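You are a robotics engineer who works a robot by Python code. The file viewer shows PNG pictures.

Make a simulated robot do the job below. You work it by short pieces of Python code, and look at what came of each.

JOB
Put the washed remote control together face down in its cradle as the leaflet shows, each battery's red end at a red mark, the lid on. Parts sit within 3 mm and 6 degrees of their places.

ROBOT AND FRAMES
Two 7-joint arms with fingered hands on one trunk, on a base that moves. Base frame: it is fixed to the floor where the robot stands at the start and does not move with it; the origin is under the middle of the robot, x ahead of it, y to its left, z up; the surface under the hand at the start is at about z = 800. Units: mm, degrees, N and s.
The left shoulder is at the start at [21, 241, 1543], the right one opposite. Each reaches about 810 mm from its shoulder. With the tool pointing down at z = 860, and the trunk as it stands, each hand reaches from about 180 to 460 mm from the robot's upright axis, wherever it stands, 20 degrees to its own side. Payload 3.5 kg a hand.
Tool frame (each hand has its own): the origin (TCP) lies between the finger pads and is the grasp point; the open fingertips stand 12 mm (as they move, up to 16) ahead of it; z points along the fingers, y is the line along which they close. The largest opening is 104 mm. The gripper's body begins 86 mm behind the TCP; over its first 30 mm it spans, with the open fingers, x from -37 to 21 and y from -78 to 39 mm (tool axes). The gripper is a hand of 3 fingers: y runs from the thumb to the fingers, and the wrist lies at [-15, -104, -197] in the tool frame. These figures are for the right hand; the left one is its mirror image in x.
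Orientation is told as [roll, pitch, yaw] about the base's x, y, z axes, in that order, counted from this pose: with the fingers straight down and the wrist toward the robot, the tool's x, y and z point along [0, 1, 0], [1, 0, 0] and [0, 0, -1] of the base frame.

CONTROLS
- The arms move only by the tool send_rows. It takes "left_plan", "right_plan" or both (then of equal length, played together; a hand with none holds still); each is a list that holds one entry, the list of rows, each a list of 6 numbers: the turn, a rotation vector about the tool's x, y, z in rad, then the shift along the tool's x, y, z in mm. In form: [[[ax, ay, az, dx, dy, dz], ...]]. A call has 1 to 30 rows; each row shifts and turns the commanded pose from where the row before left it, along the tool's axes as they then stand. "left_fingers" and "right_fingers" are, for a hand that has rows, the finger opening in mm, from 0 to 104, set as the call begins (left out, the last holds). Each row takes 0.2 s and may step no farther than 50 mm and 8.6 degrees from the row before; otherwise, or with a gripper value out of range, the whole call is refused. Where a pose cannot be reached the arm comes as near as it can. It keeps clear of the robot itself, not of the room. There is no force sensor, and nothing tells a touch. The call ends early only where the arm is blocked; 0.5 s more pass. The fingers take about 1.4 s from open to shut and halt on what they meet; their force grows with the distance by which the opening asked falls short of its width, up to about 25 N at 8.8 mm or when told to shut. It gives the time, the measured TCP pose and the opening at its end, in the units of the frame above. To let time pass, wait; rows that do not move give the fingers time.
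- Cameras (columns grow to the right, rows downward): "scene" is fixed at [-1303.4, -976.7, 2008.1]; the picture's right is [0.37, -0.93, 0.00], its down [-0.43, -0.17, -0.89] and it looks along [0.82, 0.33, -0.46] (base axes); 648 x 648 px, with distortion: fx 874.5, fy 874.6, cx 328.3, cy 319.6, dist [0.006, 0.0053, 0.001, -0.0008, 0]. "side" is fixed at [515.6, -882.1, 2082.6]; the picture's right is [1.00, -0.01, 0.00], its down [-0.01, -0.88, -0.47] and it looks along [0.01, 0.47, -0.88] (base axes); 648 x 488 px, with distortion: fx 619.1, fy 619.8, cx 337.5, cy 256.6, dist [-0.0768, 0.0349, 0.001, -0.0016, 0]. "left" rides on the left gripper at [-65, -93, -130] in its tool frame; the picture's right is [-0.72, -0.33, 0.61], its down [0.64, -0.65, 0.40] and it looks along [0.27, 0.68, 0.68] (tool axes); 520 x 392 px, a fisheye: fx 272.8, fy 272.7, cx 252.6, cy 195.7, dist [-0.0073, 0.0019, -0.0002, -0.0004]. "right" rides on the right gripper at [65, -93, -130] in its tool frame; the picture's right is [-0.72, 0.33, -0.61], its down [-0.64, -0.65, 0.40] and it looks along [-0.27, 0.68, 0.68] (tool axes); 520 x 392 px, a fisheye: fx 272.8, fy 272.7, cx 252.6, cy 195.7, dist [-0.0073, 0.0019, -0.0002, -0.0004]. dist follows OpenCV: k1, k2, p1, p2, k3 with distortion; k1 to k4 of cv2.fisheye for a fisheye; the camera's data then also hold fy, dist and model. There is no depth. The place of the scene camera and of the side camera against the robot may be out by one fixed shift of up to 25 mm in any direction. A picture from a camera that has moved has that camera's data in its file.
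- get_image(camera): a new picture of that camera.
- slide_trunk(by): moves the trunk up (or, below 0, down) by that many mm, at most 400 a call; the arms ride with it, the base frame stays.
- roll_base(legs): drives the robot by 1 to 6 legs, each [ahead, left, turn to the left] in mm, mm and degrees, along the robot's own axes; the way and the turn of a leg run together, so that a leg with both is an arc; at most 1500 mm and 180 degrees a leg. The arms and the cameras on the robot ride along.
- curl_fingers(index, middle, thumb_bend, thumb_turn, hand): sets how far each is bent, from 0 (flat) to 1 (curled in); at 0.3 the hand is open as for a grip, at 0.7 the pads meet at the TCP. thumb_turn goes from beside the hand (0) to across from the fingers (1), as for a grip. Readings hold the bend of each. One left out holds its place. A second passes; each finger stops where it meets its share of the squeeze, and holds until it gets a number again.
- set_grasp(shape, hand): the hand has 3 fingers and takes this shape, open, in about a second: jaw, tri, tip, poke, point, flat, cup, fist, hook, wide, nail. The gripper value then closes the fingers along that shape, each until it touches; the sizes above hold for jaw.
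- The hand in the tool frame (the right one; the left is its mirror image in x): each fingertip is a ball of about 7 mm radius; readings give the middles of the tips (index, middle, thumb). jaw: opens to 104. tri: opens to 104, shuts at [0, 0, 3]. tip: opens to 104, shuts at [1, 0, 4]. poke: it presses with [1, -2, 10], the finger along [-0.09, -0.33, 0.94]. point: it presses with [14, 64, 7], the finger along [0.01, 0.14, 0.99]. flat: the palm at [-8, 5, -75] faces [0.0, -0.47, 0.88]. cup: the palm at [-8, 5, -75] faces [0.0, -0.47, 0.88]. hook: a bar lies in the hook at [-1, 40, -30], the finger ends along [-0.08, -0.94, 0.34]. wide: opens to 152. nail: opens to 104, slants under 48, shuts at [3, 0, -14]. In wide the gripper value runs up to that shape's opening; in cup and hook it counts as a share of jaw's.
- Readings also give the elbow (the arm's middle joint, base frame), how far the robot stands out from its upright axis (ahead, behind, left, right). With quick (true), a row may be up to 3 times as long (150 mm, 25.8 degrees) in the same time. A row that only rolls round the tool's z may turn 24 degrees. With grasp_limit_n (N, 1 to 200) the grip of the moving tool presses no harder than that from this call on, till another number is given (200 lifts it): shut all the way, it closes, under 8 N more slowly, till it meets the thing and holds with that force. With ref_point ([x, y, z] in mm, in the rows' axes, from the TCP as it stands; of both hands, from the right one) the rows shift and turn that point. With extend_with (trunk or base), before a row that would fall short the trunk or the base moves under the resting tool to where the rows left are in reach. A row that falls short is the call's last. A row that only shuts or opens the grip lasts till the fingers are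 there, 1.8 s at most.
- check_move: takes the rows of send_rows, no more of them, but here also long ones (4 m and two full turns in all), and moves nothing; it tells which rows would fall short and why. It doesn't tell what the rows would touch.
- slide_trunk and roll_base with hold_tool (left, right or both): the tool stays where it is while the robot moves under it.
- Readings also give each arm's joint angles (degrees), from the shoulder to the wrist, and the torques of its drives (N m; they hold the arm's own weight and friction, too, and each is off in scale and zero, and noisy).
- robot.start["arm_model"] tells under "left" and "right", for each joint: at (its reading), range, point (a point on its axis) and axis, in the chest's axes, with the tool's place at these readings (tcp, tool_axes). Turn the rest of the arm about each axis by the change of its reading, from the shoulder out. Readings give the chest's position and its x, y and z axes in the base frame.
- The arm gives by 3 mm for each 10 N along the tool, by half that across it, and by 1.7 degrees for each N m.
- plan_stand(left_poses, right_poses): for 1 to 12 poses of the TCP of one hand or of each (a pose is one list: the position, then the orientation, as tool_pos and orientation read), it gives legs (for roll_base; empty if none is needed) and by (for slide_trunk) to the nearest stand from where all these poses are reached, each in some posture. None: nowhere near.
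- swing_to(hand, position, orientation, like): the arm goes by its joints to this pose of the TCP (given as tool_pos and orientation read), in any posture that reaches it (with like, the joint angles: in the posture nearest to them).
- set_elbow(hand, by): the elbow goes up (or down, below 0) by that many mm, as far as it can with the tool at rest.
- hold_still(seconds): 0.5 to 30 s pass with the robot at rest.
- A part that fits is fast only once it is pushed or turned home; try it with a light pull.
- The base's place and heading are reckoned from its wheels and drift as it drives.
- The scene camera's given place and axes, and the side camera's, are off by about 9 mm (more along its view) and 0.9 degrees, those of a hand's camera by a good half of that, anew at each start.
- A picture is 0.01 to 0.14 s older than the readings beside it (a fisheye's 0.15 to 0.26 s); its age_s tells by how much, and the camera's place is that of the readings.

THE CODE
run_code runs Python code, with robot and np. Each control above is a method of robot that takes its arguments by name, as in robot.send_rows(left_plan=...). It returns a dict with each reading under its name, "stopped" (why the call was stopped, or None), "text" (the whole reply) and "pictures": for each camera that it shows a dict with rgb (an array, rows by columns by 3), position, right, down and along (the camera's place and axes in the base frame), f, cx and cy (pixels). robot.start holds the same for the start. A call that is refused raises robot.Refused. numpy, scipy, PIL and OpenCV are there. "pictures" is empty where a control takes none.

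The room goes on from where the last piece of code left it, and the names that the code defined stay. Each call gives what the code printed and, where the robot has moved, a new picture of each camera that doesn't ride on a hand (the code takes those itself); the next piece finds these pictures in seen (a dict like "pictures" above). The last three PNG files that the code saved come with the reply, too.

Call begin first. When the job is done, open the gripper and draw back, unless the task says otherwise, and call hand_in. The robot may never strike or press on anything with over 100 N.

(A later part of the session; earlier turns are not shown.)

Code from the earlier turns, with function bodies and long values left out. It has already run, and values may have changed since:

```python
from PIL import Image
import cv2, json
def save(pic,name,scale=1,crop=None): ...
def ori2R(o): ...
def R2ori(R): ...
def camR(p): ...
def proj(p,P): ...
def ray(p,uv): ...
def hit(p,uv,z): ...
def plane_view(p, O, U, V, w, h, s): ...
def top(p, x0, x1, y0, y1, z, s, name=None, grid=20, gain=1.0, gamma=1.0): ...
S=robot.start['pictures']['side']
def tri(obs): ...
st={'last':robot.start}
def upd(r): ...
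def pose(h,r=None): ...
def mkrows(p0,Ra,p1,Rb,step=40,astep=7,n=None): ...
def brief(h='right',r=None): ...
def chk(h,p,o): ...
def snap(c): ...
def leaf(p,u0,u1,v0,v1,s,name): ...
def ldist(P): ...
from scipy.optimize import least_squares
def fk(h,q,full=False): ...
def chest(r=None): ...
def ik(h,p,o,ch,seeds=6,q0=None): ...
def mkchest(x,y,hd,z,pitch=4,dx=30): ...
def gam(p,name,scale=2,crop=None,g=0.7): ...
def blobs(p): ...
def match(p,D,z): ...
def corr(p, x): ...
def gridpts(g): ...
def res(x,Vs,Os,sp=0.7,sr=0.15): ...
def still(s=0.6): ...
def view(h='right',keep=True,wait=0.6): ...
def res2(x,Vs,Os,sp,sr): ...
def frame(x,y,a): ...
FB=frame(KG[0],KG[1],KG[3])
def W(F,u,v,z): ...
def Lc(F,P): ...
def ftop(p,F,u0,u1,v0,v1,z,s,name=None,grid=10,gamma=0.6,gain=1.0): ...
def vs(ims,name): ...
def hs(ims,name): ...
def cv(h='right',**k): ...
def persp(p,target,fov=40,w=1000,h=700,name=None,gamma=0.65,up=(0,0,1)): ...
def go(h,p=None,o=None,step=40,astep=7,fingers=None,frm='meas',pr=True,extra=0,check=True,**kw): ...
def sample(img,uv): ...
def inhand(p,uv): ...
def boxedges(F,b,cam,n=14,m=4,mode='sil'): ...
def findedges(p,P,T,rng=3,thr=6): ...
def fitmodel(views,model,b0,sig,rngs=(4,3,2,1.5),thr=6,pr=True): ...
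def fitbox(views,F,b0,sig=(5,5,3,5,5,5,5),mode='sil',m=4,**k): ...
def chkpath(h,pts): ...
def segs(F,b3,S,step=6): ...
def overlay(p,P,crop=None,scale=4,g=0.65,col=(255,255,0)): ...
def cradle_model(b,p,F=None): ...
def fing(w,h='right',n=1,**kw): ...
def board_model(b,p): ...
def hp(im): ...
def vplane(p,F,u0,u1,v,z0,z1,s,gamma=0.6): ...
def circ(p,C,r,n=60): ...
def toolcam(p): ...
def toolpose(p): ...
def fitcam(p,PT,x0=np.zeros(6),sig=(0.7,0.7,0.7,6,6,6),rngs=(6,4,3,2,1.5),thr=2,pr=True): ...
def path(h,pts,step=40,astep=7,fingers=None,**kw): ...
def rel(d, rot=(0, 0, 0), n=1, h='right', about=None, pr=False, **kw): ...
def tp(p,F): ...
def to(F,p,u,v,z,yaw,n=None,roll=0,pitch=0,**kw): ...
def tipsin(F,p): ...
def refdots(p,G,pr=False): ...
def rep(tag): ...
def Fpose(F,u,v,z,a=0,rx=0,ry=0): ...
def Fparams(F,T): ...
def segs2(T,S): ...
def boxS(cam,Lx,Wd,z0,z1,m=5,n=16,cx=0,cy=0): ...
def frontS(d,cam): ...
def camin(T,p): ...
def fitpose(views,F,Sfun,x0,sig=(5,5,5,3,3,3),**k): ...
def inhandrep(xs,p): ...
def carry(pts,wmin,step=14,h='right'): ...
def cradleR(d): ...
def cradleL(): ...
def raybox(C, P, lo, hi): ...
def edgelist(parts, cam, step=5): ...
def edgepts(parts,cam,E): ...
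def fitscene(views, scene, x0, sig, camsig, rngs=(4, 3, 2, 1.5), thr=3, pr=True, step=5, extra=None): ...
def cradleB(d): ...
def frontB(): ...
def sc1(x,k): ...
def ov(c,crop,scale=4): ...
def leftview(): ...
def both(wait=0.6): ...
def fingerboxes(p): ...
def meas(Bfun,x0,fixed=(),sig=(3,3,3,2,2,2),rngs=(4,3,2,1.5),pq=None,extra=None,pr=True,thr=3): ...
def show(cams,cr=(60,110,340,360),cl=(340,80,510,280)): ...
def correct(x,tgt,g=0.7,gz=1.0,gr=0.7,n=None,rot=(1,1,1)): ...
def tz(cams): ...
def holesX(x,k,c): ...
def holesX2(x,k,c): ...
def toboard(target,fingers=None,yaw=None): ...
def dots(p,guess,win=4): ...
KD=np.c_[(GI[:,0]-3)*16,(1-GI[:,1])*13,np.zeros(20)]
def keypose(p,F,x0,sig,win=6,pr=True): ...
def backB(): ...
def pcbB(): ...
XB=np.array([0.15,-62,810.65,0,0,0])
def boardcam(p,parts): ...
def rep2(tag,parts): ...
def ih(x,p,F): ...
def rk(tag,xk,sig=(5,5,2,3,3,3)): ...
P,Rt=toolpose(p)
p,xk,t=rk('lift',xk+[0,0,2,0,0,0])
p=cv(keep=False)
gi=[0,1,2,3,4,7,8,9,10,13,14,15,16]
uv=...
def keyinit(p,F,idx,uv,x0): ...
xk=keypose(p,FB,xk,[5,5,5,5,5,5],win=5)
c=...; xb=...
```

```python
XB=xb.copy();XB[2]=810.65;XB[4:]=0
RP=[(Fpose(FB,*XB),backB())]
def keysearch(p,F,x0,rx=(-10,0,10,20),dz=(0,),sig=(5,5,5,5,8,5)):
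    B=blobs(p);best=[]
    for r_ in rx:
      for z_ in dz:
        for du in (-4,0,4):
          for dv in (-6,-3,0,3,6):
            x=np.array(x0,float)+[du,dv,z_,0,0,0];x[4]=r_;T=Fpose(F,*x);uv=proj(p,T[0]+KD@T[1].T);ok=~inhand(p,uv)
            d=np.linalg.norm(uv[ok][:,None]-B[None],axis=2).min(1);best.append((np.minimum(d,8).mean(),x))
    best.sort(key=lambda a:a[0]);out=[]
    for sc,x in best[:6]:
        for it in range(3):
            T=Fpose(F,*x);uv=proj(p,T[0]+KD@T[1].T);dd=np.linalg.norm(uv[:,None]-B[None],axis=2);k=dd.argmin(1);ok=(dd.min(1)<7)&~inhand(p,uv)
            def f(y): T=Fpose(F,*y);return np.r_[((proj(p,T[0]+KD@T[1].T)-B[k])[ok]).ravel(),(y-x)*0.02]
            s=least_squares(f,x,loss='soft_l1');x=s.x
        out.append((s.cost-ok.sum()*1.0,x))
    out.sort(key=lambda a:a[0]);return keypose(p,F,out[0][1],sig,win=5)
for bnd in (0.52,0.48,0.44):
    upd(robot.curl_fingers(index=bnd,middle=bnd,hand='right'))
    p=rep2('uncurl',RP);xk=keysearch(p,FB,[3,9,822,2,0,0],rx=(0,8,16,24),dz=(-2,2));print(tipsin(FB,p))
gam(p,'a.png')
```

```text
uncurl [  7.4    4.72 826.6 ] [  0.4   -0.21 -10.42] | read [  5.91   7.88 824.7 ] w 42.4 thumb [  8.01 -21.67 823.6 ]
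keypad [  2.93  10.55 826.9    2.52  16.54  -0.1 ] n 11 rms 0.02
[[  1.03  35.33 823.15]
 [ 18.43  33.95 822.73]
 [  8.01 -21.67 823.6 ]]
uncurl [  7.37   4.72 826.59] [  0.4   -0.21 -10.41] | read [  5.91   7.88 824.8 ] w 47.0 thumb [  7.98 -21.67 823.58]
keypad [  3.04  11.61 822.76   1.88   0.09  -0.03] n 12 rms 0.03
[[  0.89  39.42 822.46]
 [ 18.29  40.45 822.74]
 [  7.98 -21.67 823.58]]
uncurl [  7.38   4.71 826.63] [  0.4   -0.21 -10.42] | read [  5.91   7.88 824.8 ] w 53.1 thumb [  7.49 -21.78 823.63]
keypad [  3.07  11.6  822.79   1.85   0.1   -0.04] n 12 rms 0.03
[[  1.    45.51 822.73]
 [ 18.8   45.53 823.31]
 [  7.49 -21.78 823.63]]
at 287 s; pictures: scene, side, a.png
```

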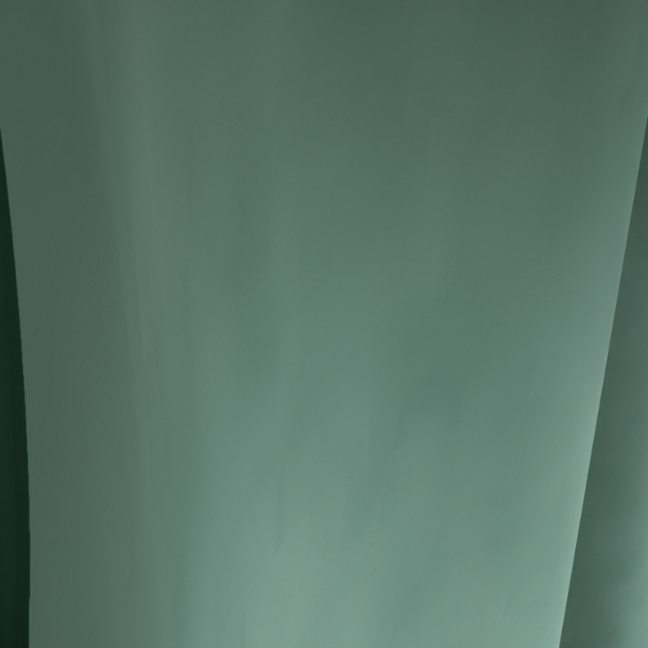

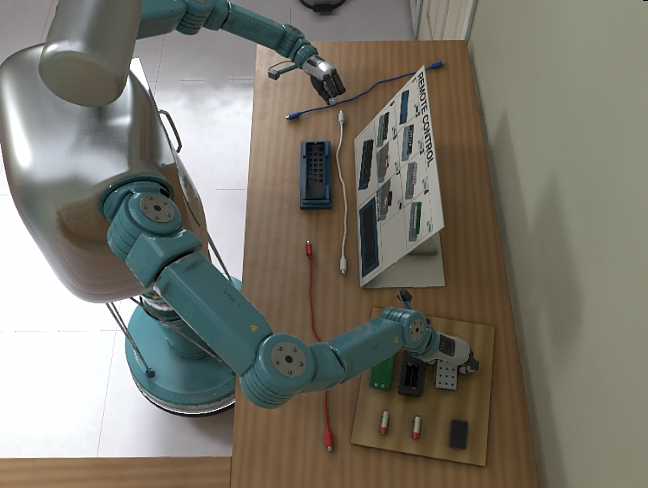

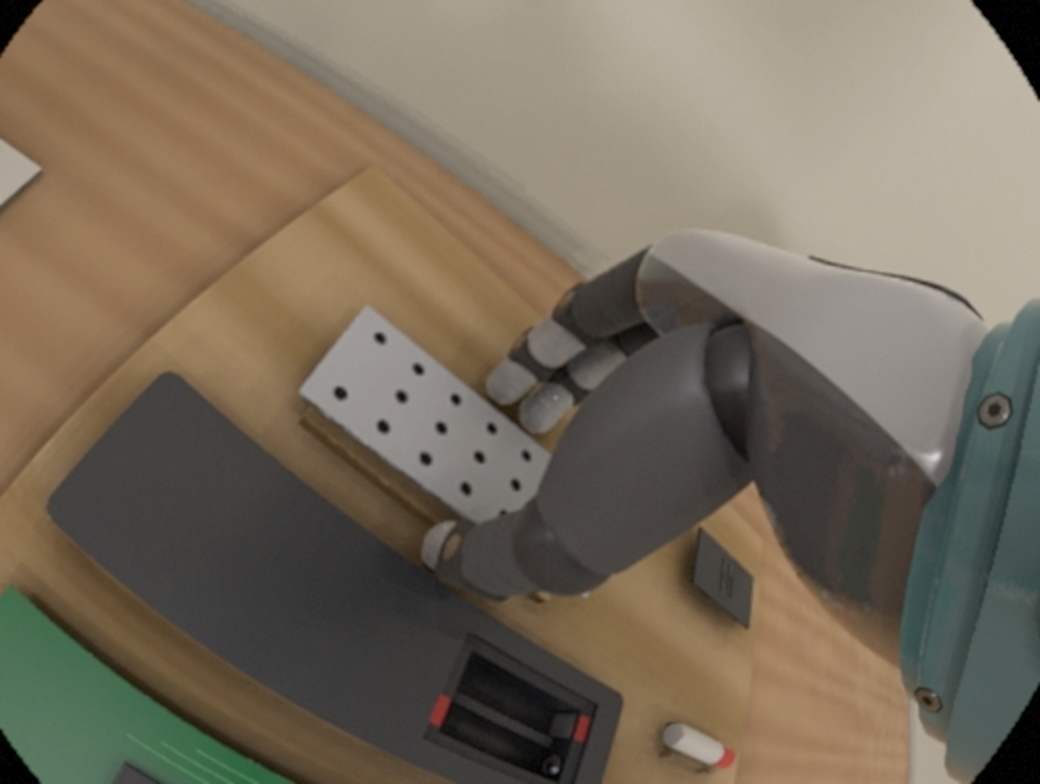

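```python
def rk(tag,xk,search=False):
    p=cv(keep=False)
    x=keysearch(p,FB,xk,rx=(-8,0,8,16),dz=(0,)) if search else keypose(p,FB,xk,(5,5,3,3,4,3))
    T=Fpose(FB,*x);P,Rt=toolpose(p);t=(P+np.array(st['last']['right_fingertips'])@Rt.T-T[0])@T[1]
    print(tag,'tool',Lc(FB,P),'w',st['last']['right_width'],'bend',st['last']['right_bend'],'\n   tips in keypad frame: thumb',t[2],'idx',t[0],'mid',t[1],'| keypad in hand',Rt.T@(T[0]-P));return p,x,t
p,xk,t=rk('now',[3,11.6,820,1.85,0,0])
P,Rt=toolpose(p);hz=P[2]-xk[2]
rel(FB[1]*(0.5-t[2,0])+FB[2]*1.0+[0,0,1.0-hz],n=3);p,xk,t=rk('set',xk)
gam(p,'a.png')
```

```text
keypad [  3.05  11.44 820.06   1.85   0.03  -0.05] n 11 rms 0.02
now tool [  7.38   4.61 823.83] w 53.1 bend [0.44, 0.44, 0.5, 1.0] 
   tips in keypad frame: thumb [  3.37 -33.45   0.79] idx [-0.96 34.02 -0.17] mid [16.84 33.47  0.4 ] | keypad in hand [4.3  6.83 3.82]
keypad [  0.74  13.65 819.77   1.78  -0.05  -0.12] n 9 rms 0.02
set tool [  2.53   6.96 821.09] w 53.1 bend [0.44, 0.44, 0.5, 1.0] 
   tips in keypad frame: thumb [  0.88 -33.22  -1.64] idx [-3.57 34.24 -2.64] mid [14.23 33.72 -2.13] | keypad in hand [1.77 6.69 1.35]
at 289 s; pictures: scene, side, a.png
```

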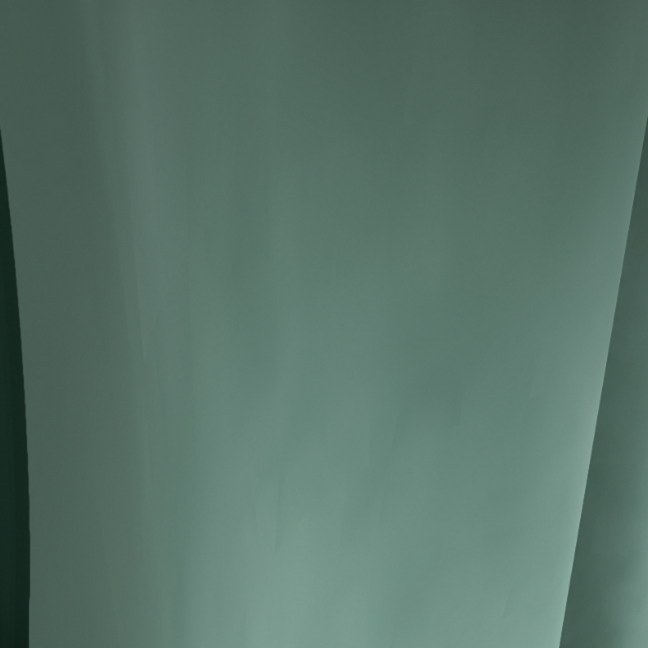

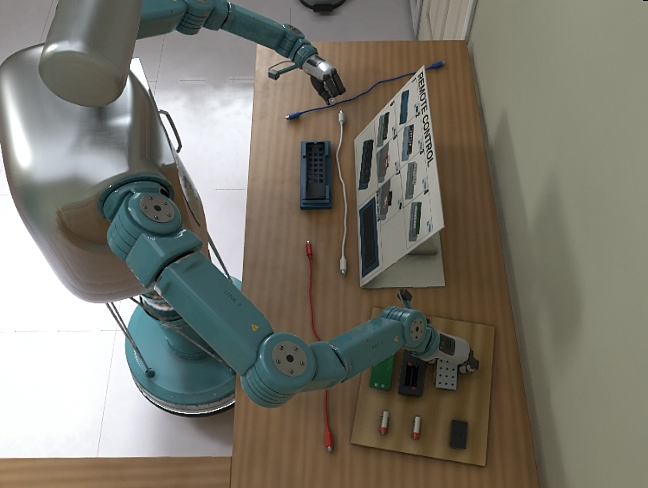

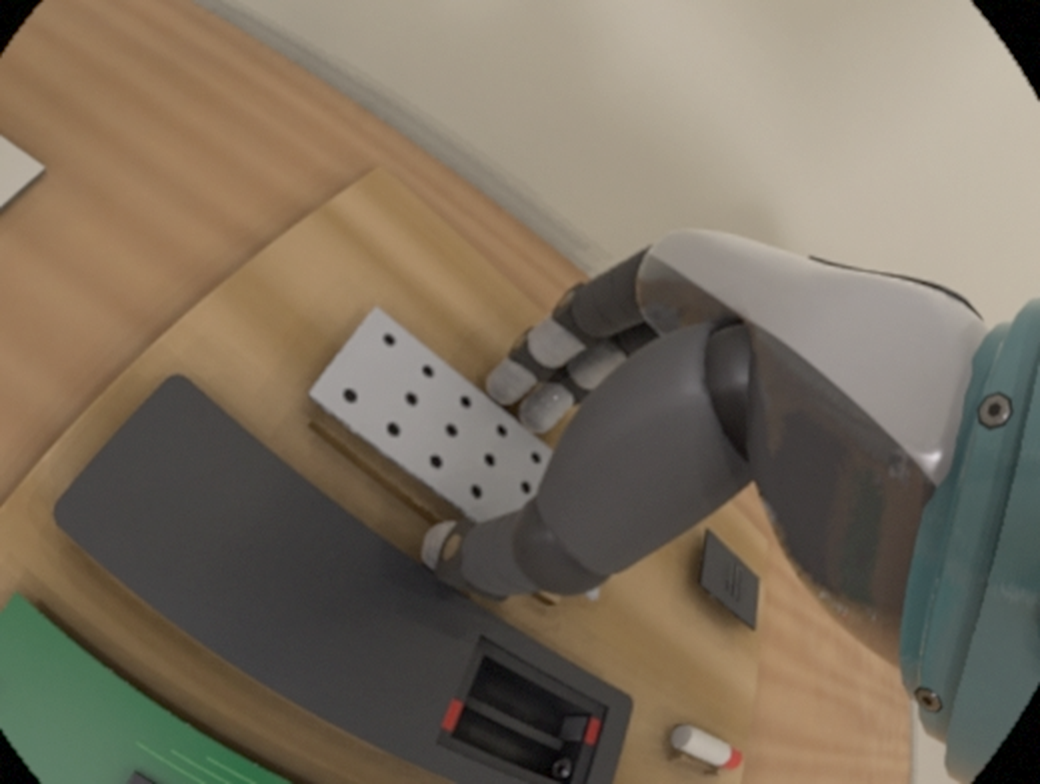

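```python
xb,c=fitscene([p],lambda x,k:[(Fpose(FB,*x),backB()),fingerboxes(p)],XB,[5,5,.3,3,.1,.1],[(0.08,0.3)],rngs=(6,4,3,2,1.5))
vs([ftop(p,FB,-70,75,-45,45,808.7,7),ftop(p,FB,-70,75,-45,45,814,7)],'a.png')
print(tipsin(FB,p),Lc(FB,p['position']),st['last']['right_joint torques'],Lc(FB,p['tool'][0]))
A=np.asarray(S['rgb']).astype(float);Bq=np.asarray(seen['side']['rgb']).astype(float)
for nm,(x0,y0,x1,y1) in {'lid':(440,412,475,455),'bat':(372,405,425,445),'cradle':(296,135,336,215)}.items():
    a=A[y0:y1,x0:x1].mean(2).astype(np.float32);b_=Bq[y0:y1,x0:x1].mean(2).astype(np.float32)
    w=np.eye(2,3,dtype=np.float32);cc,w=cv2.findTransformECC(a,b_,w,cv2.MOTION_TRANSLATION);print(nm,w[:,2]*2.15)
```

```text
fit [ -2.04 -55.38 809.45  -0.51   0.    -0.06] sd [0.36 0.37 0.23 0.1  0.1  0.09] n 60 med 0.17
[[ -3.88  47.76 817.09]
 [ 13.92  47.79 817.63]
 [  2.66 -19.53 818.16]] [-55.91 -89.86 948.82] [7.02, 9.11, 3.67, 0.13, -0.41, 0.17, 0.01] [  2.54   6.85 822.3 ]
lid [ 3.26 -0.58]
bat [ 4.68 -0.08]
cradle [-0.28 -0.81]
at 289 s; pictures: a.png
```

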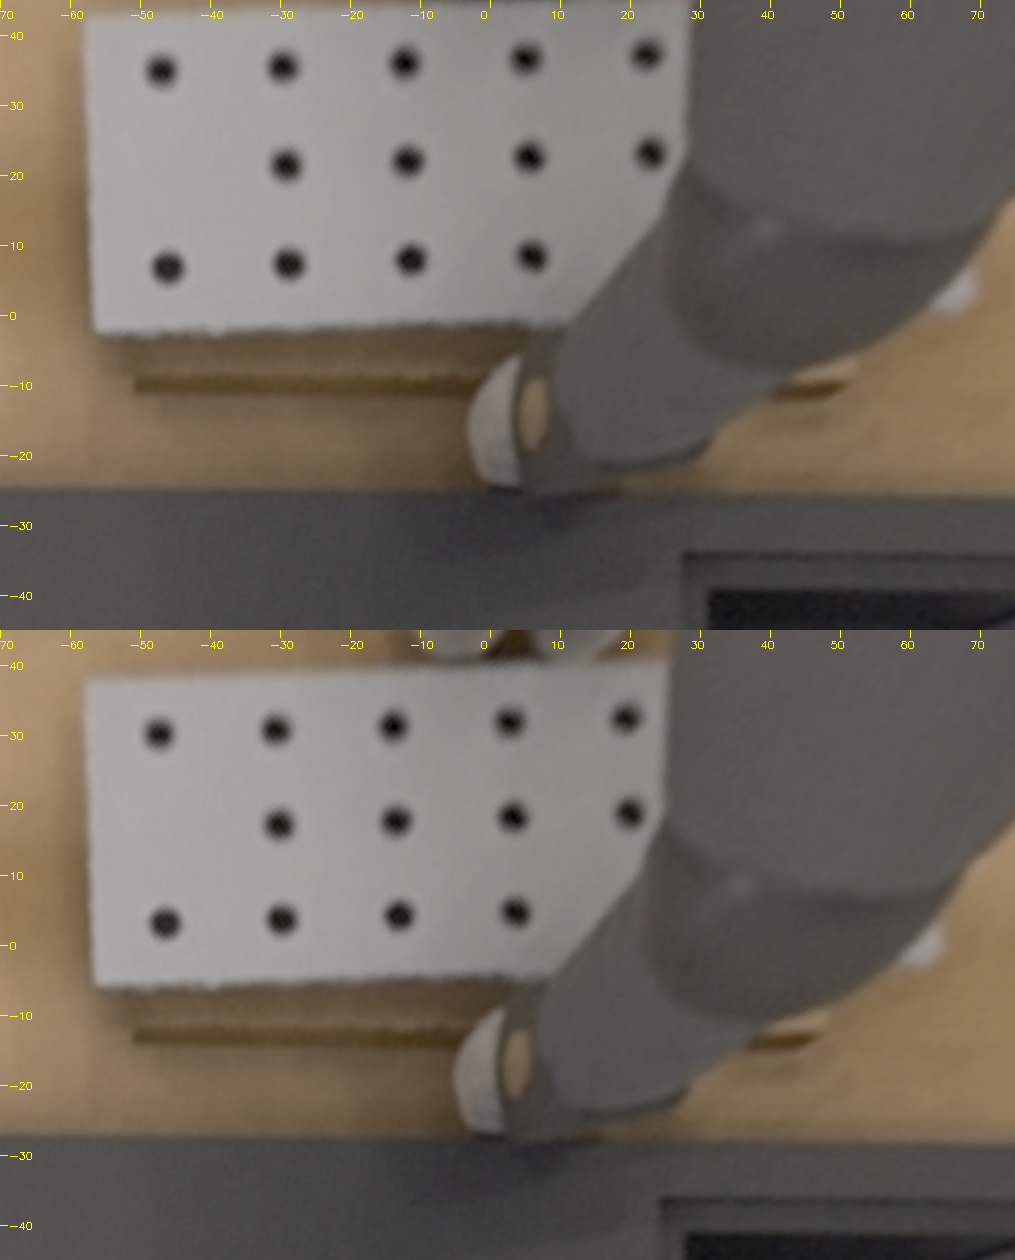

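```python
for bnd in (0.48,0.505,0.525,0.54):
    upd(robot.curl_fingers(index=bnd,middle=bnd,hand='right'))
    p,xk,t=rk('curl %.3f'%bnd,xk-[0,1.5,0,0,0,0])
    if abs(xk[4])>4: break
gam(p,'a.png')
```

```text
keypad [  0.68  13.73 819.75   1.74  -0.03  -0.1 ] n 9 rms 0.03
curl 0.480 tool [  2.53   7.07 821.2 ] w 48.4 bend [0.48, 0.48, 0.52, 1.0] 
   tips in keypad frame: thumb [  0.95 -33.21  -1.5 ] idx [-3.07 29.44 -2.54] mid [13.83 29.25 -3.12] | keypad in hand [1.82 6.67 1.47]
keypad [  0.56  12.08 819.66   0.07  -0.03   0.05] n 11 rms 0.03
curl 0.505 tool [  2.52   7.07 821.1 ] w 45.0 bend [0.5, 0.5, 0.54, 1.0] 
   tips in keypad frame: thumb [  2.04 -31.51  -1.51] idx [-4.2  28.79 -2.46] mid [13.1 27.8 -2.7] | keypad in hand [1.94 5.02 1.46]
keypad [  0.39   9.36 819.74  -1.02  -0.05   0.04] n 10 rms 0.03
curl 0.525 tool [  2.52   7.06 821.1 ] w 42.7 bend [0.52, 0.52, 0.54, 1.0] 
   tips in keypad frame: thumb [  2.77 -28.75  -1.6 ] idx [-4.76 28.42 -2.93] mid [12.65 27.86 -2.88] | keypad in hand [2.12 2.3  1.38]
keypad [  0.34   7.12 820.12   0.54   1.25   0.07] n 9 rms 0.03
curl 0.540 tool [  2.53   6.95 821.08] w 41.4 bend [0.53, 0.53, 0.56, 1.0] 
   tips in keypad frame: thumb [  3.35 -28.23  -1.16] idx [-0.74 27.45 -4.28] mid [13.27 28.66 -3.52] | keypad in hand [2.18 0.18 0.98]
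at 295 s; pictures: scene, side, a.png
```

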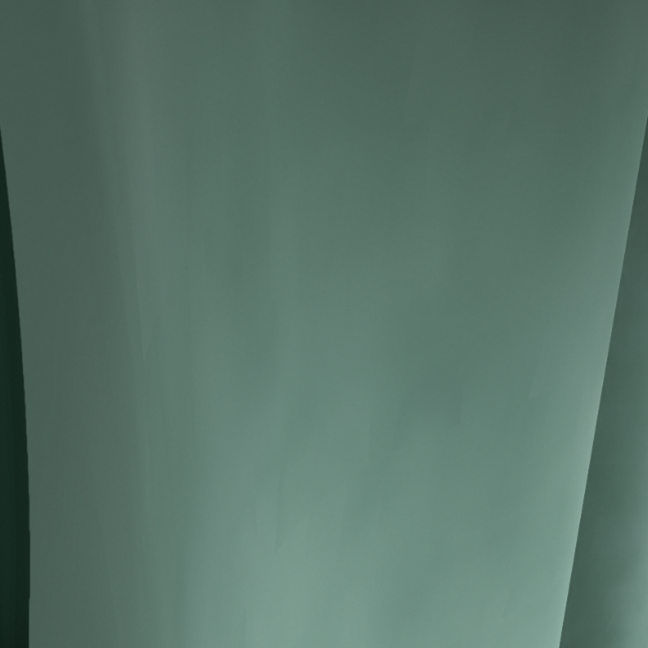

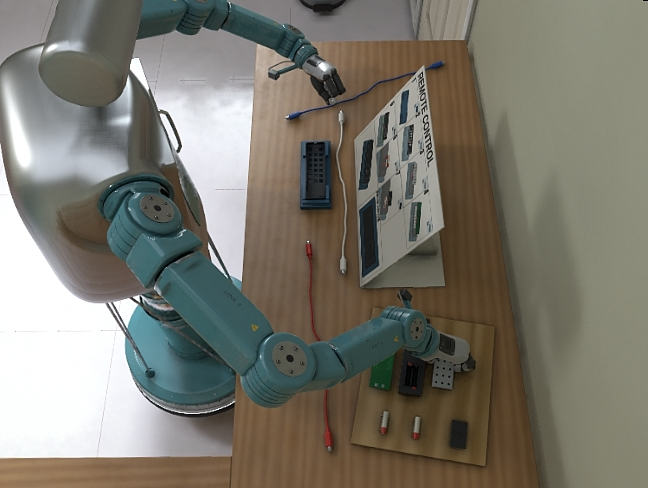

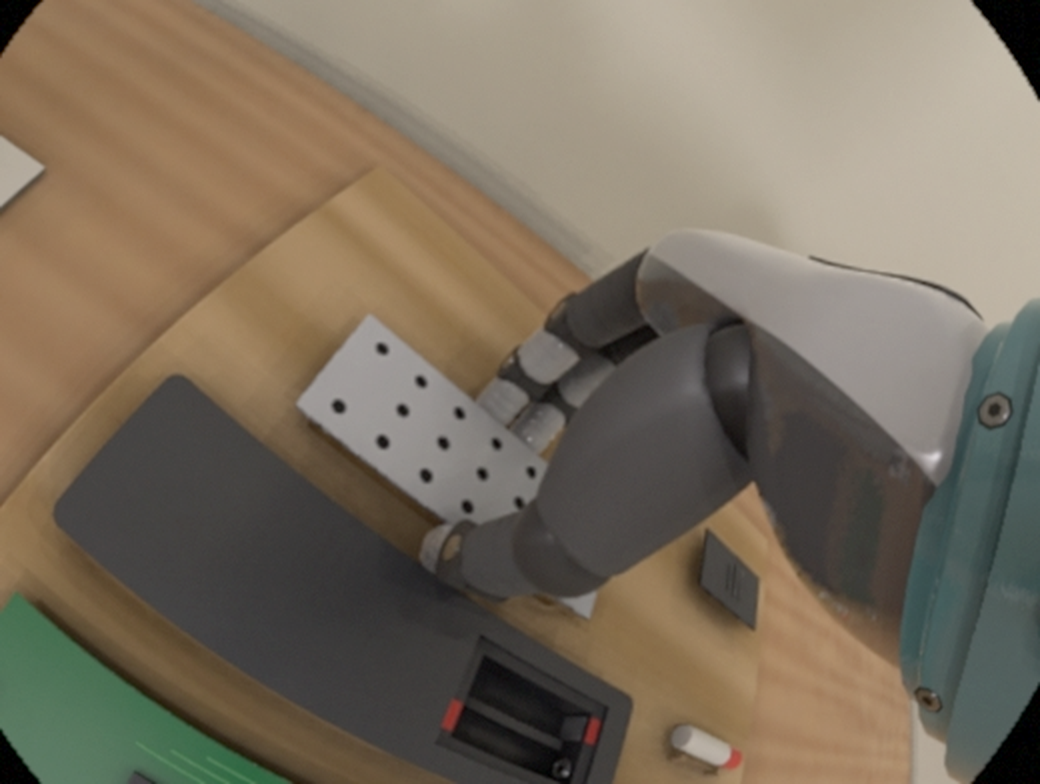

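```python
rel([0,0,3],n=3);p,xk,t=rk('lift',xk+[0,0,2.5,0,0,0])
for i in range(3):
    if st['last']['right_width']<38: break
    still(4);rel(FB[1]*(4 if i%2==0 else -4),n=2);p,xk,t=rk('wait',xk+[(4 if i%2==0 else -4),0,0,0,0,0])
gam(p,'a.png')
```

```text
keypad [ -0.42   6.62 825.29   2.14   3.55   0.4 ] n 11 rms 0.04
lift tool [  2.7    6.11 825.84] w 41.3 bend [0.54, 0.53, 0.56, 1.0] 
   tips in keypad frame: thumb [  2.84 -27.83  -0.77] idx [-2.41 27.62 -5.28] mid [15.   27.73 -4.91] | keypad in hand [3.12 0.52 0.57]
keypad [  1.23   6.81 822.37   1.     9.08   0.18] n 11 rms 0.02
wait tool [  6.55   5.82 823.53] w 40.8 bend [0.54, 0.53, 0.56, 1.0] 
   tips in keypad frame: thumb [  5.55 -28.13   2.57] idx [-0.17 26.01 -7.21] mid [16.65 26.99 -6.94] | keypad in hand [5.31 1.   1.2 ]
keypad [  0.44   7.43 824.1    2.22   9.16  -0.05] n 10 rms 0.02
wait tool [  2.57   6.51 825.58] w 40.6 bend [0.54, 0.53, 0.56, 1.0] 
   tips in keypad frame: thumb [  1.75 -27.99   2.89] idx [-2.81 26.24 -6.96] mid [14.03 26.86 -6.71] | keypad in hand [2.11 0.92 1.5 ]
keypad [  3.73   7.65 822.89   1.28   9.53   0.03] n 11 rms 0.03
wait tool [  7.67   6.63 824.36] w 40.6 bend [0.54, 0.53, 0.56, 1.0] 
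   tips in keypad frame: thumb [  4.   -28.09   3.07] idx [-1.41 26.01 -7.1 ] mid [15.42 26.89 -6.86] | keypad in hand [3.93 1.02 1.5 ]
at 313 s; pictures: scene, side, a.png
```

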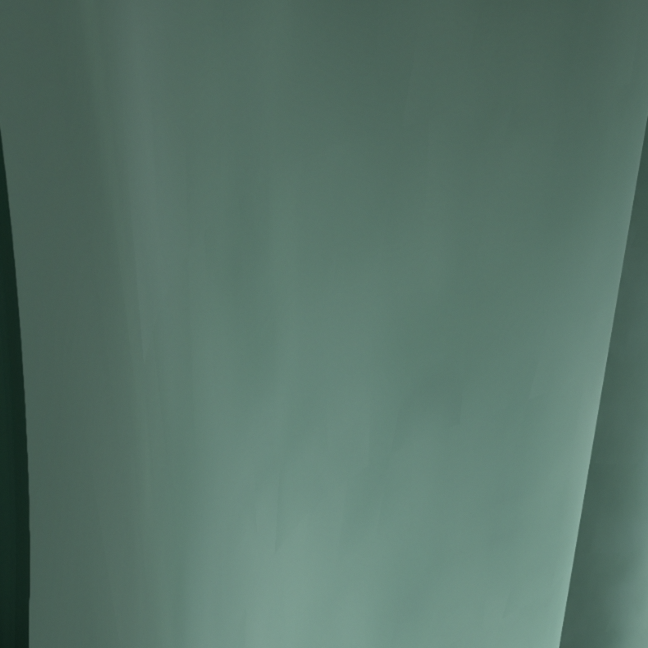

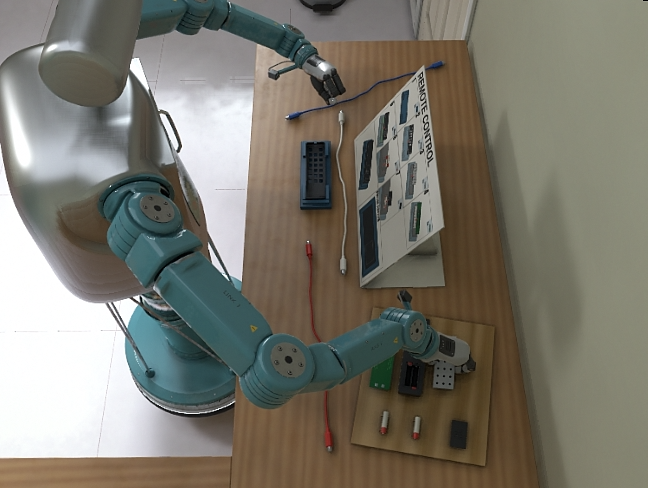

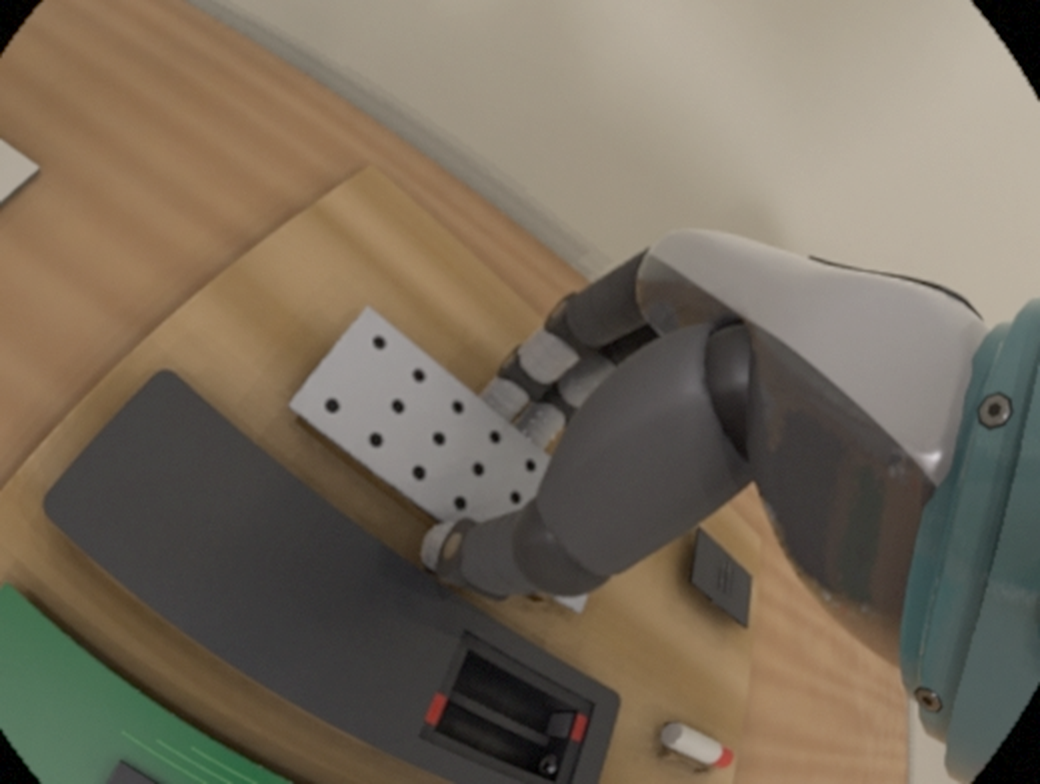

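```python
rel([0,0,-1.5],n=2)
for bnd in (0.52,0.50):
    upd(robot.curl_fingers(index=bnd,middle=bnd,hand='right'))
    p,xk,t=rk('curl %.3f'%bnd,[xk[0],xk[1],820.5,xk[3],3,0],search=True)
print(st['last']['right_fingertips'])
Image.fromarray(overlay(p,np.zeros((1,3)),(130,130,330,330),5)).save('a.png')
```

```text
keypad [  2.2    9.01 820.08   1.31   0.04   0.08] n 12 rms 0.03
curl 0.520 tool [  6.07   7.43 823.  ] w 42.6 bend [0.52, 0.52, 0.56, 1.0] 
   tips in keypad frame: thumb [  3.96 -28.77  -0.1 ] idx [-0.99 28.24 -0.4 ] mid [15.71 28.21 -0.91] | keypad in hand [3.84 1.58 2.96]
keypad [  2.22   9.06 819.98   1.34   0.02   0.1 ] n 12 rms 0.04
curl 0.500 tool [  6.06   7.44 822.91] w 45.1 bend [0.5, 0.5, 0.56, 1.0] 
   tips in keypad frame: thumb [  3.92 -28.81  -0.11] idx [-0.94 31.51 -1.49] mid [15.07 31.37  0.11] | keypad in hand [3.82 1.62 2.96]
[[5.4, 33.1, 4.5], [-10.6, 33.3, 2.8], [-0.7, -27.1, 3.0]]
at 316 s; pictures: scene, side, a.png
```

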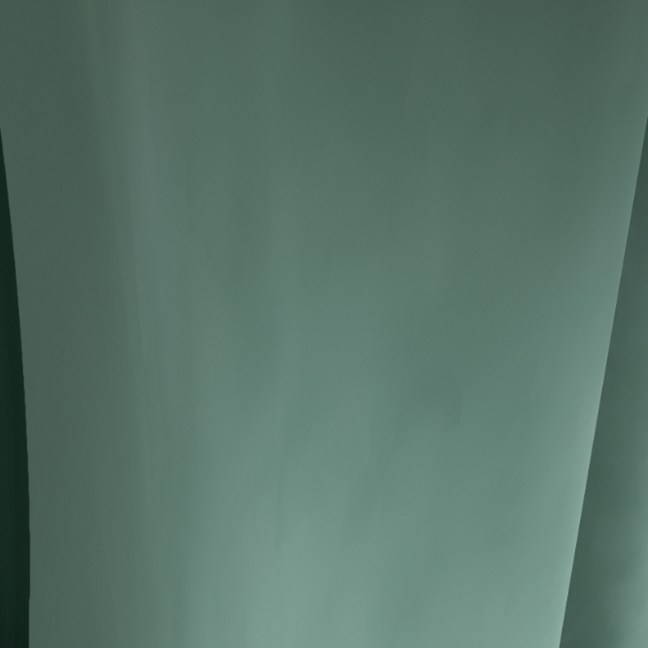

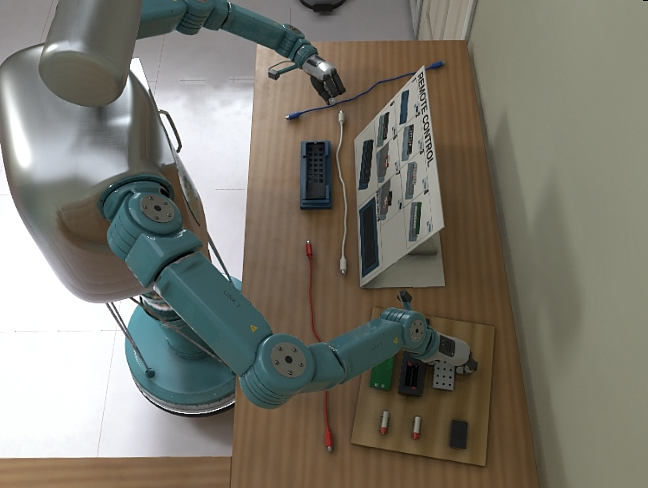

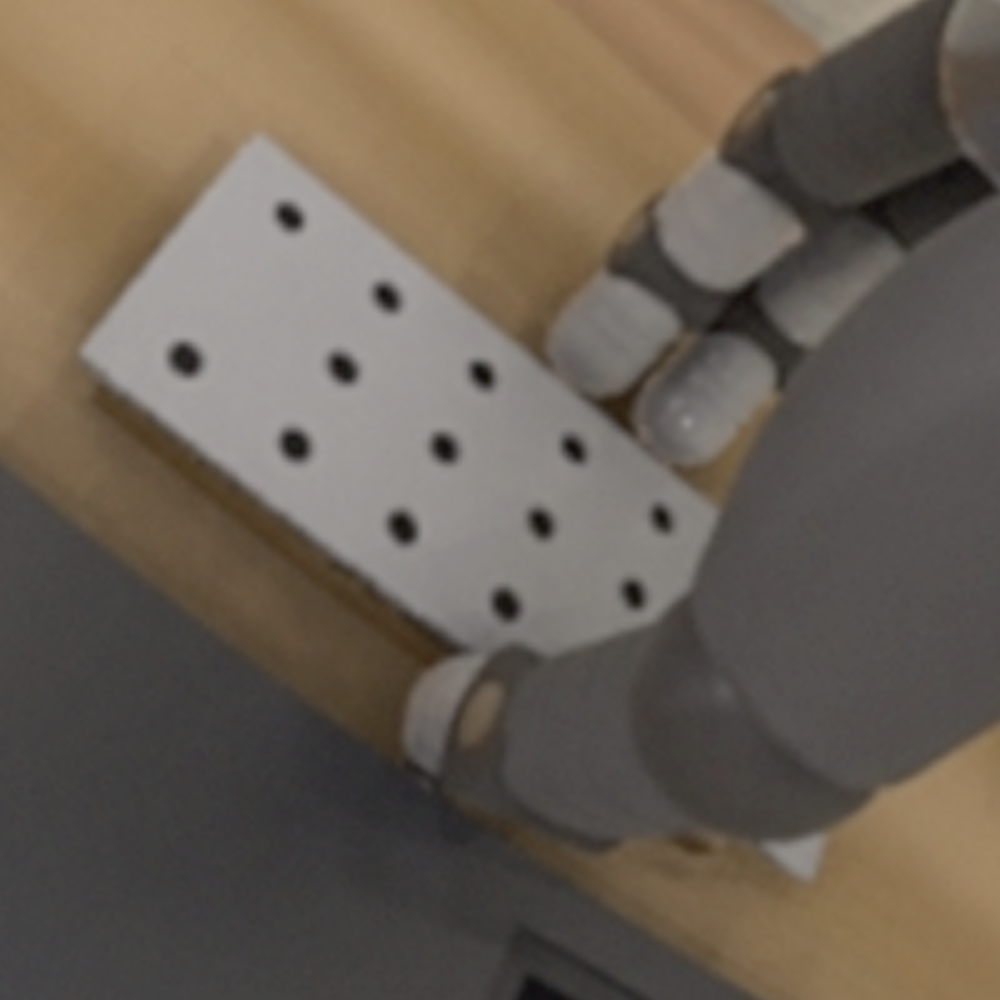

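```python
rel(FB[2]*-1.0)
rel(FB[1]*-4.3+[0,0,-1.1],rot=FB[1]*1.2,n=2);p,xk,t=rk('set',xk);print(R2ori(toolpose(p)[1]),st['last']['right_fingertips'])
```

```text
keypad [  3.97   7.77 819.61   1.2   -0.11  -0.16] n 9 rms 0.03
set tool [  3.97   5.4  821.02] w 45.1 bend [0.5, 0.5, 0.56, 1.0] 
   tips in keypad frame: thumb [  0.16 -29.41  -2.2 ] idx [-4.88 30.91 -2.33] mid [11.13 30.79 -0.71] | keypad in hand [-0.01  2.34  1.46]
[  0.16  -1.16 -10.31] [[5.4, 33.1, 4.5], [-10.6, 33.3, 2.8], [-0.7, -27.1, 3.0]]
at 318 s; pictures: scene, side
```

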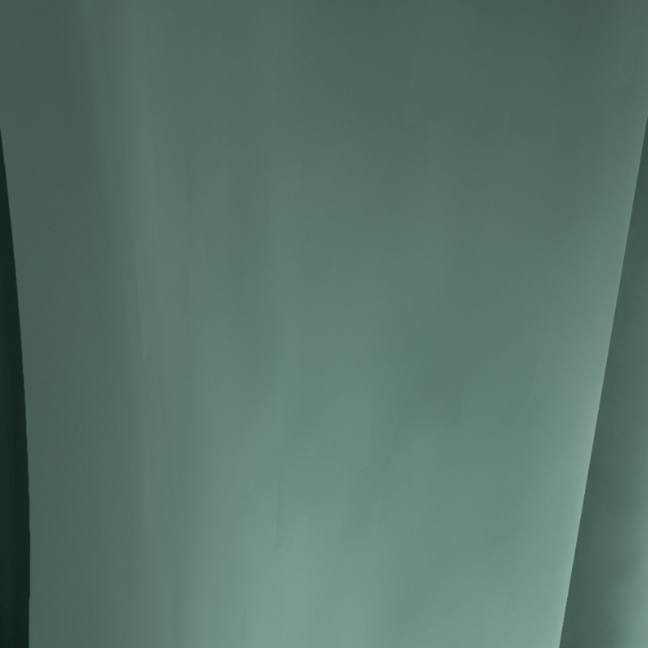

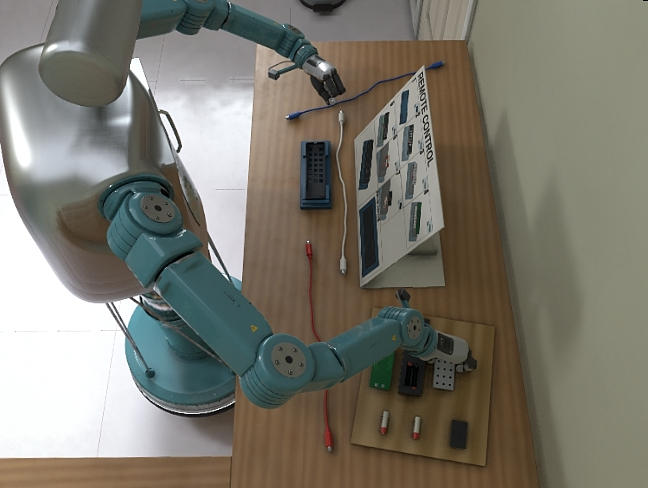

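```python
upd(robot.curl_fingers(index=0.557,middle=0.557,hand='right'))
p,xk,t=rk('closed',xk-[0,1.5,0,0,0,0])
if abs(xk[4])<4:
    rel([0,0,3],n=3);p,xk,t=rk('lift',xk+[0,0,2.5,0,0,0])
    for i in range(3):
        if abs(xk[4])>6: break
        still(4);rel(FB[1]*(4 if i%2==0 else -4),n=2);p,xk,t=rk('wait',xk+[(4 if i%2==0 else -4),0,0,0,0,0])
Image.fromarray(overlay(p,np.zeros((1,3)),(130,130,330,330),5)).save('a.png')
```

```text
keypad [  3.83   6.21 819.46   0.14   0.01  -0.11] n 10 rms 0.03
closed tool [  4.1    5.39 820.92] w 42.2 bend [0.53, 0.53, 0.56, 1.0] 
   tips in keypad frame: thumb [  0.58 -27.46  -2.18] idx [-5.36 28.54 -1.53] mid [11.04 27.27 -2.73] | keypad in hand [0.27 0.79 1.48]
keypad [  4.29   6.14 824.69  -2.67  15.67   0.09] n 9 rms 0.02
lift tool [  3.9    5.73 825.24] w 38.7 bend [0.55, 0.55, 0.56, 1.0] 
   tips in keypad frame: thumb [  1.28 -26.85   4.25] idx [-7.79 23.58 -9.26] mid [ 8.92 25.73 -9.97] | keypad in hand [-0.39  0.39  0.56]
at 322 s; pictures: scene, side, a.png
```

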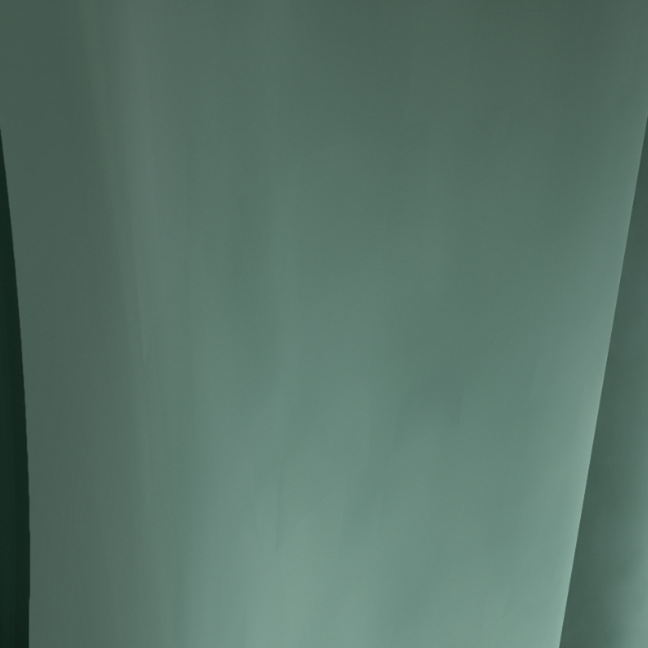

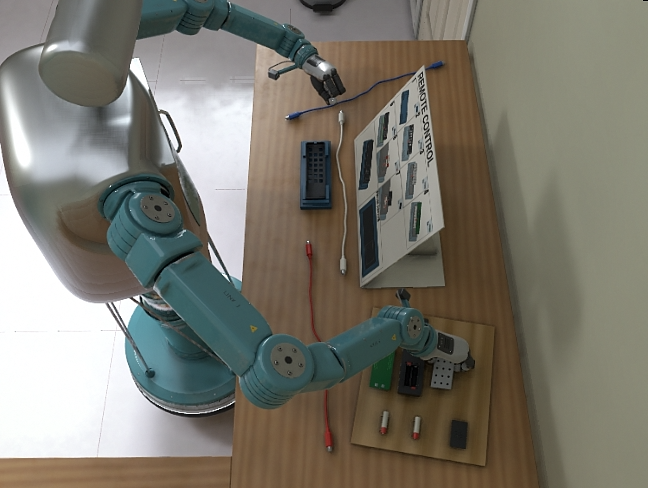

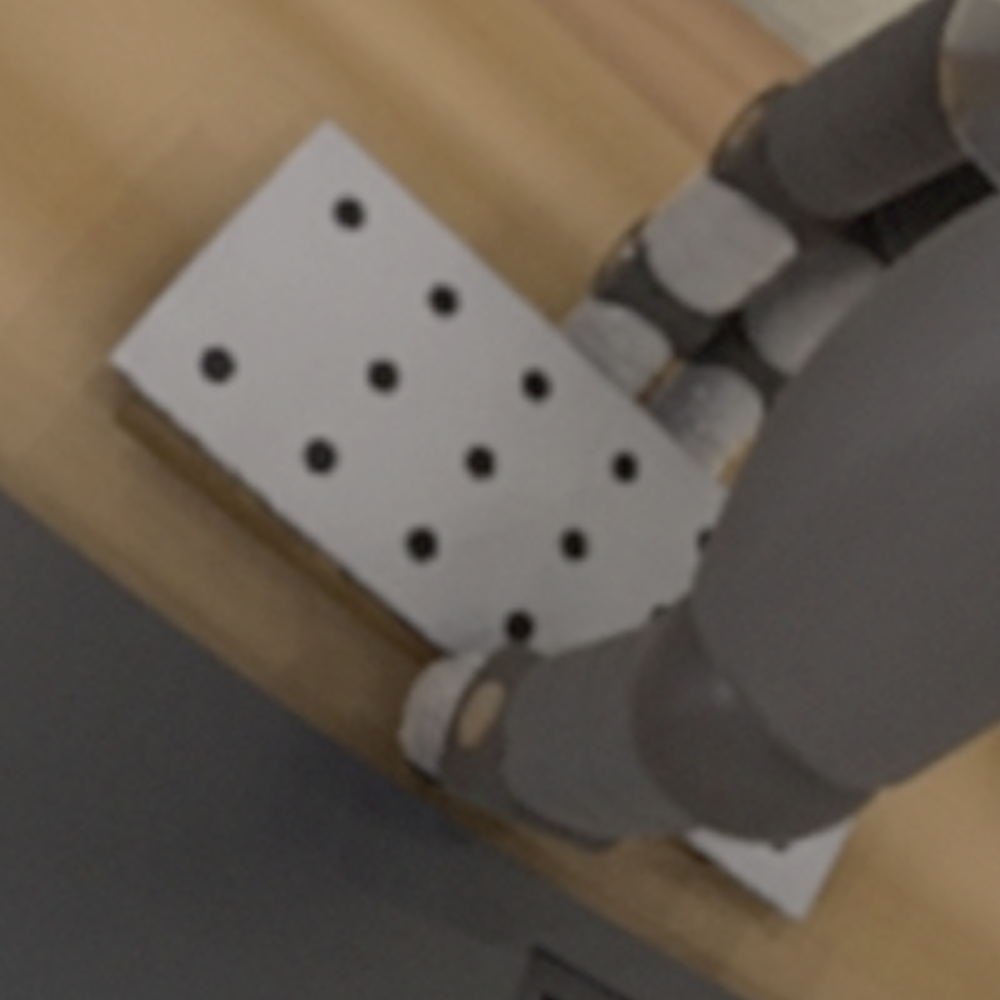

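```python
upd(robot.curl_fingers(index=0.535,middle=0.535,hand='right'))
rel([0,0,-2],n=2)
for bnd in (0.515,0.495):
    upd(robot.curl_fingers(index=bnd,middle=bnd,hand='right'))
    p,xk,t=rk('curl %.3f'%bnd,[xk[0],xk[1]+1,820.5,0,3,0],search=True)
P,Rt=toolpose(p);hz=P[2]-xk[2];print(hz)
rel(FB[2]*-0.7+[0,0,1.9-hz],n=2);p,xk,t=rk('set',xk)
```

```text
keypad [  2.93   8.61 821.37  -1.18   0.11   0.07] n 10 rms 0.03
curl 0.515 tool [  2.67   6.74 823.56] w 43.9 bend [0.51, 0.51, 0.56, 1.0] 
   tips in keypad frame: thumb [  0.69 -28.49  -1.47] idx [-6.58 29.45 -0.82] mid [10.19 31.04 -0.25] | keypad in hand [-0.28  1.82  2.23]
keypad [  2.95   8.46 821.5   -1.23   0.04   0.03] n 10 rms 0.03
curl 0.495 tool [  2.65   6.74 823.46] w 46.6 bend [0.49, 0.49, 0.54, 1.0] 
   tips in keypad frame: thumb [  0.67 -28.33  -1.74] idx [-6.93 32.62 -2.15] mid [10.29 32.22 -1.14] | keypad in hand [-0.32  1.67  1.99]
1.9560910960836964
keypad [  1.54   7.45 819.97  -1.23  -0.05   0.01] n 8 rms 0.02
set tool [  1.82   4.71 822.14] w 46.6 bend [0.49, 0.49, 0.54, 1.0] 
   tips in keypad frame: thumb [  1.27 -29.35  -1.51] idx [-6.33 31.61 -1.96] mid [10.89 31.21 -0.95] | keypad in hand [0.26 2.7  2.23]
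at 327 s; pictures: scene, side
```

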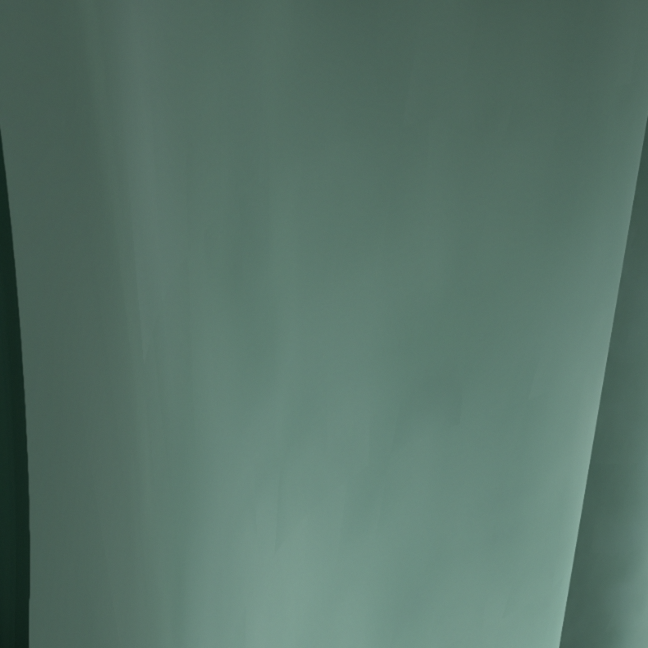

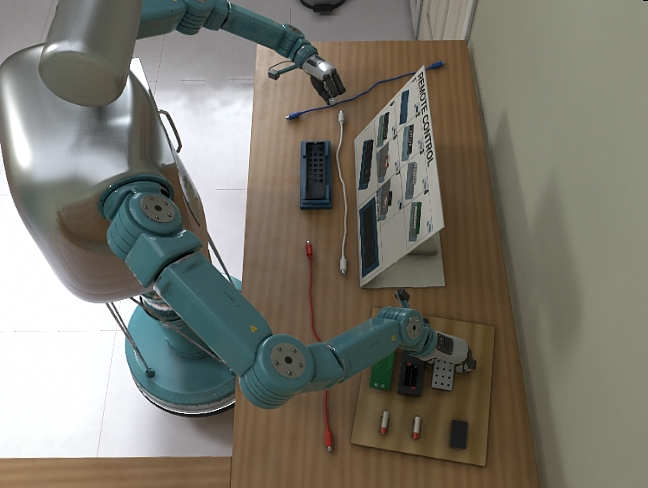

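```python
upd(robot.curl_fingers(index=0.555,middle=0.555,thumb_bend=0.575,hand='right'))
for i in range(4):
    p,xk,t=rk('closed',xk);print('   ',st['last']['time'],st['last']['right_fingertips'])
    if abs(xk[4])>4: break
    still(0.8)
Image.fromarray(overlay(p,np.zeros((1,3)),(130,130,330,330),5)).save('a.png')
```

```text
keypad [  0.92   5.15 820.24  -2.52  -0.57   0.03] n 9 rms 0.02
closed tool [  1.71   4.68 822.12] w 38.3 bend [0.54, 0.55, 0.56, 1.0] 
   tips in keypad frame: thumb [  1.4  -25.86  -1.4 ] idx [-7.51 26.82 -2.05] mid [10.93 26.37 -1.56] | keypad in hand [0.77 0.43 1.9 ]
    328.9 [[7.0, 27.5, 4.8], [-11.4, 26.2, 4.2], [0.6, -25.5, 2.5]]
keypad [  0.91   5.15 820.26  -2.53  -0.56   0.03] n 9 rms 0.02
closed tool [  1.7    4.69 822.13] w 38.3 bend [0.54, 0.55, 0.56, 1.0] 
   tips in keypad frame: thumb [  1.41 -25.85  -1.41] idx [-7.51 26.83 -2.07] mid [10.94 26.38 -1.58] | keypad in hand [0.78 0.42 1.88]
    330.3 [[7.0, 27.5, 4.8], [-11.4, 26.2, 4.2], [0.6, -25.5, 2.5]]
keypad [  0.91   5.15 820.27  -2.51  -0.6    0.04] n 9 rms 0.02
closed tool [  1.71   4.69 822.13] w 38.3 bend [0.54, 0.55, 0.56, 1.0] 
   tips in keypad frame: thumb [  1.4  -25.85  -1.44] idx [-7.5  26.84 -2.06] mid [10.95 26.39 -1.56] | keypad in hand [0.78 0.42 1.87]
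    331.7 [[7.0, 27.5, 4.8], [-11.4, 26.2, 4.2], [0.6, -25.5, 2.5]]
keypad [  0.92   5.17 820.24  -2.54  -0.55   0.01] n 9 rms 0.02
closed tool [  1.7    4.69 822.13] w 38.3 bend [0.54, 0.55, 0.56, 1.0] 
   tips in keypad frame: thumb [  1.4  -25.88  -1.38] idx [-7.52 26.8  -2.04] mid [10.92 26.36 -1.56] | keypad in hand [0.77 0.44 1.91]
    333.1 [[7.0, 27.5, 4.8], [-11.4, 26.2, 4.2], [0.6, -25.5, 2.5]]
at 334 s; pictures: scene, side, a.png
```

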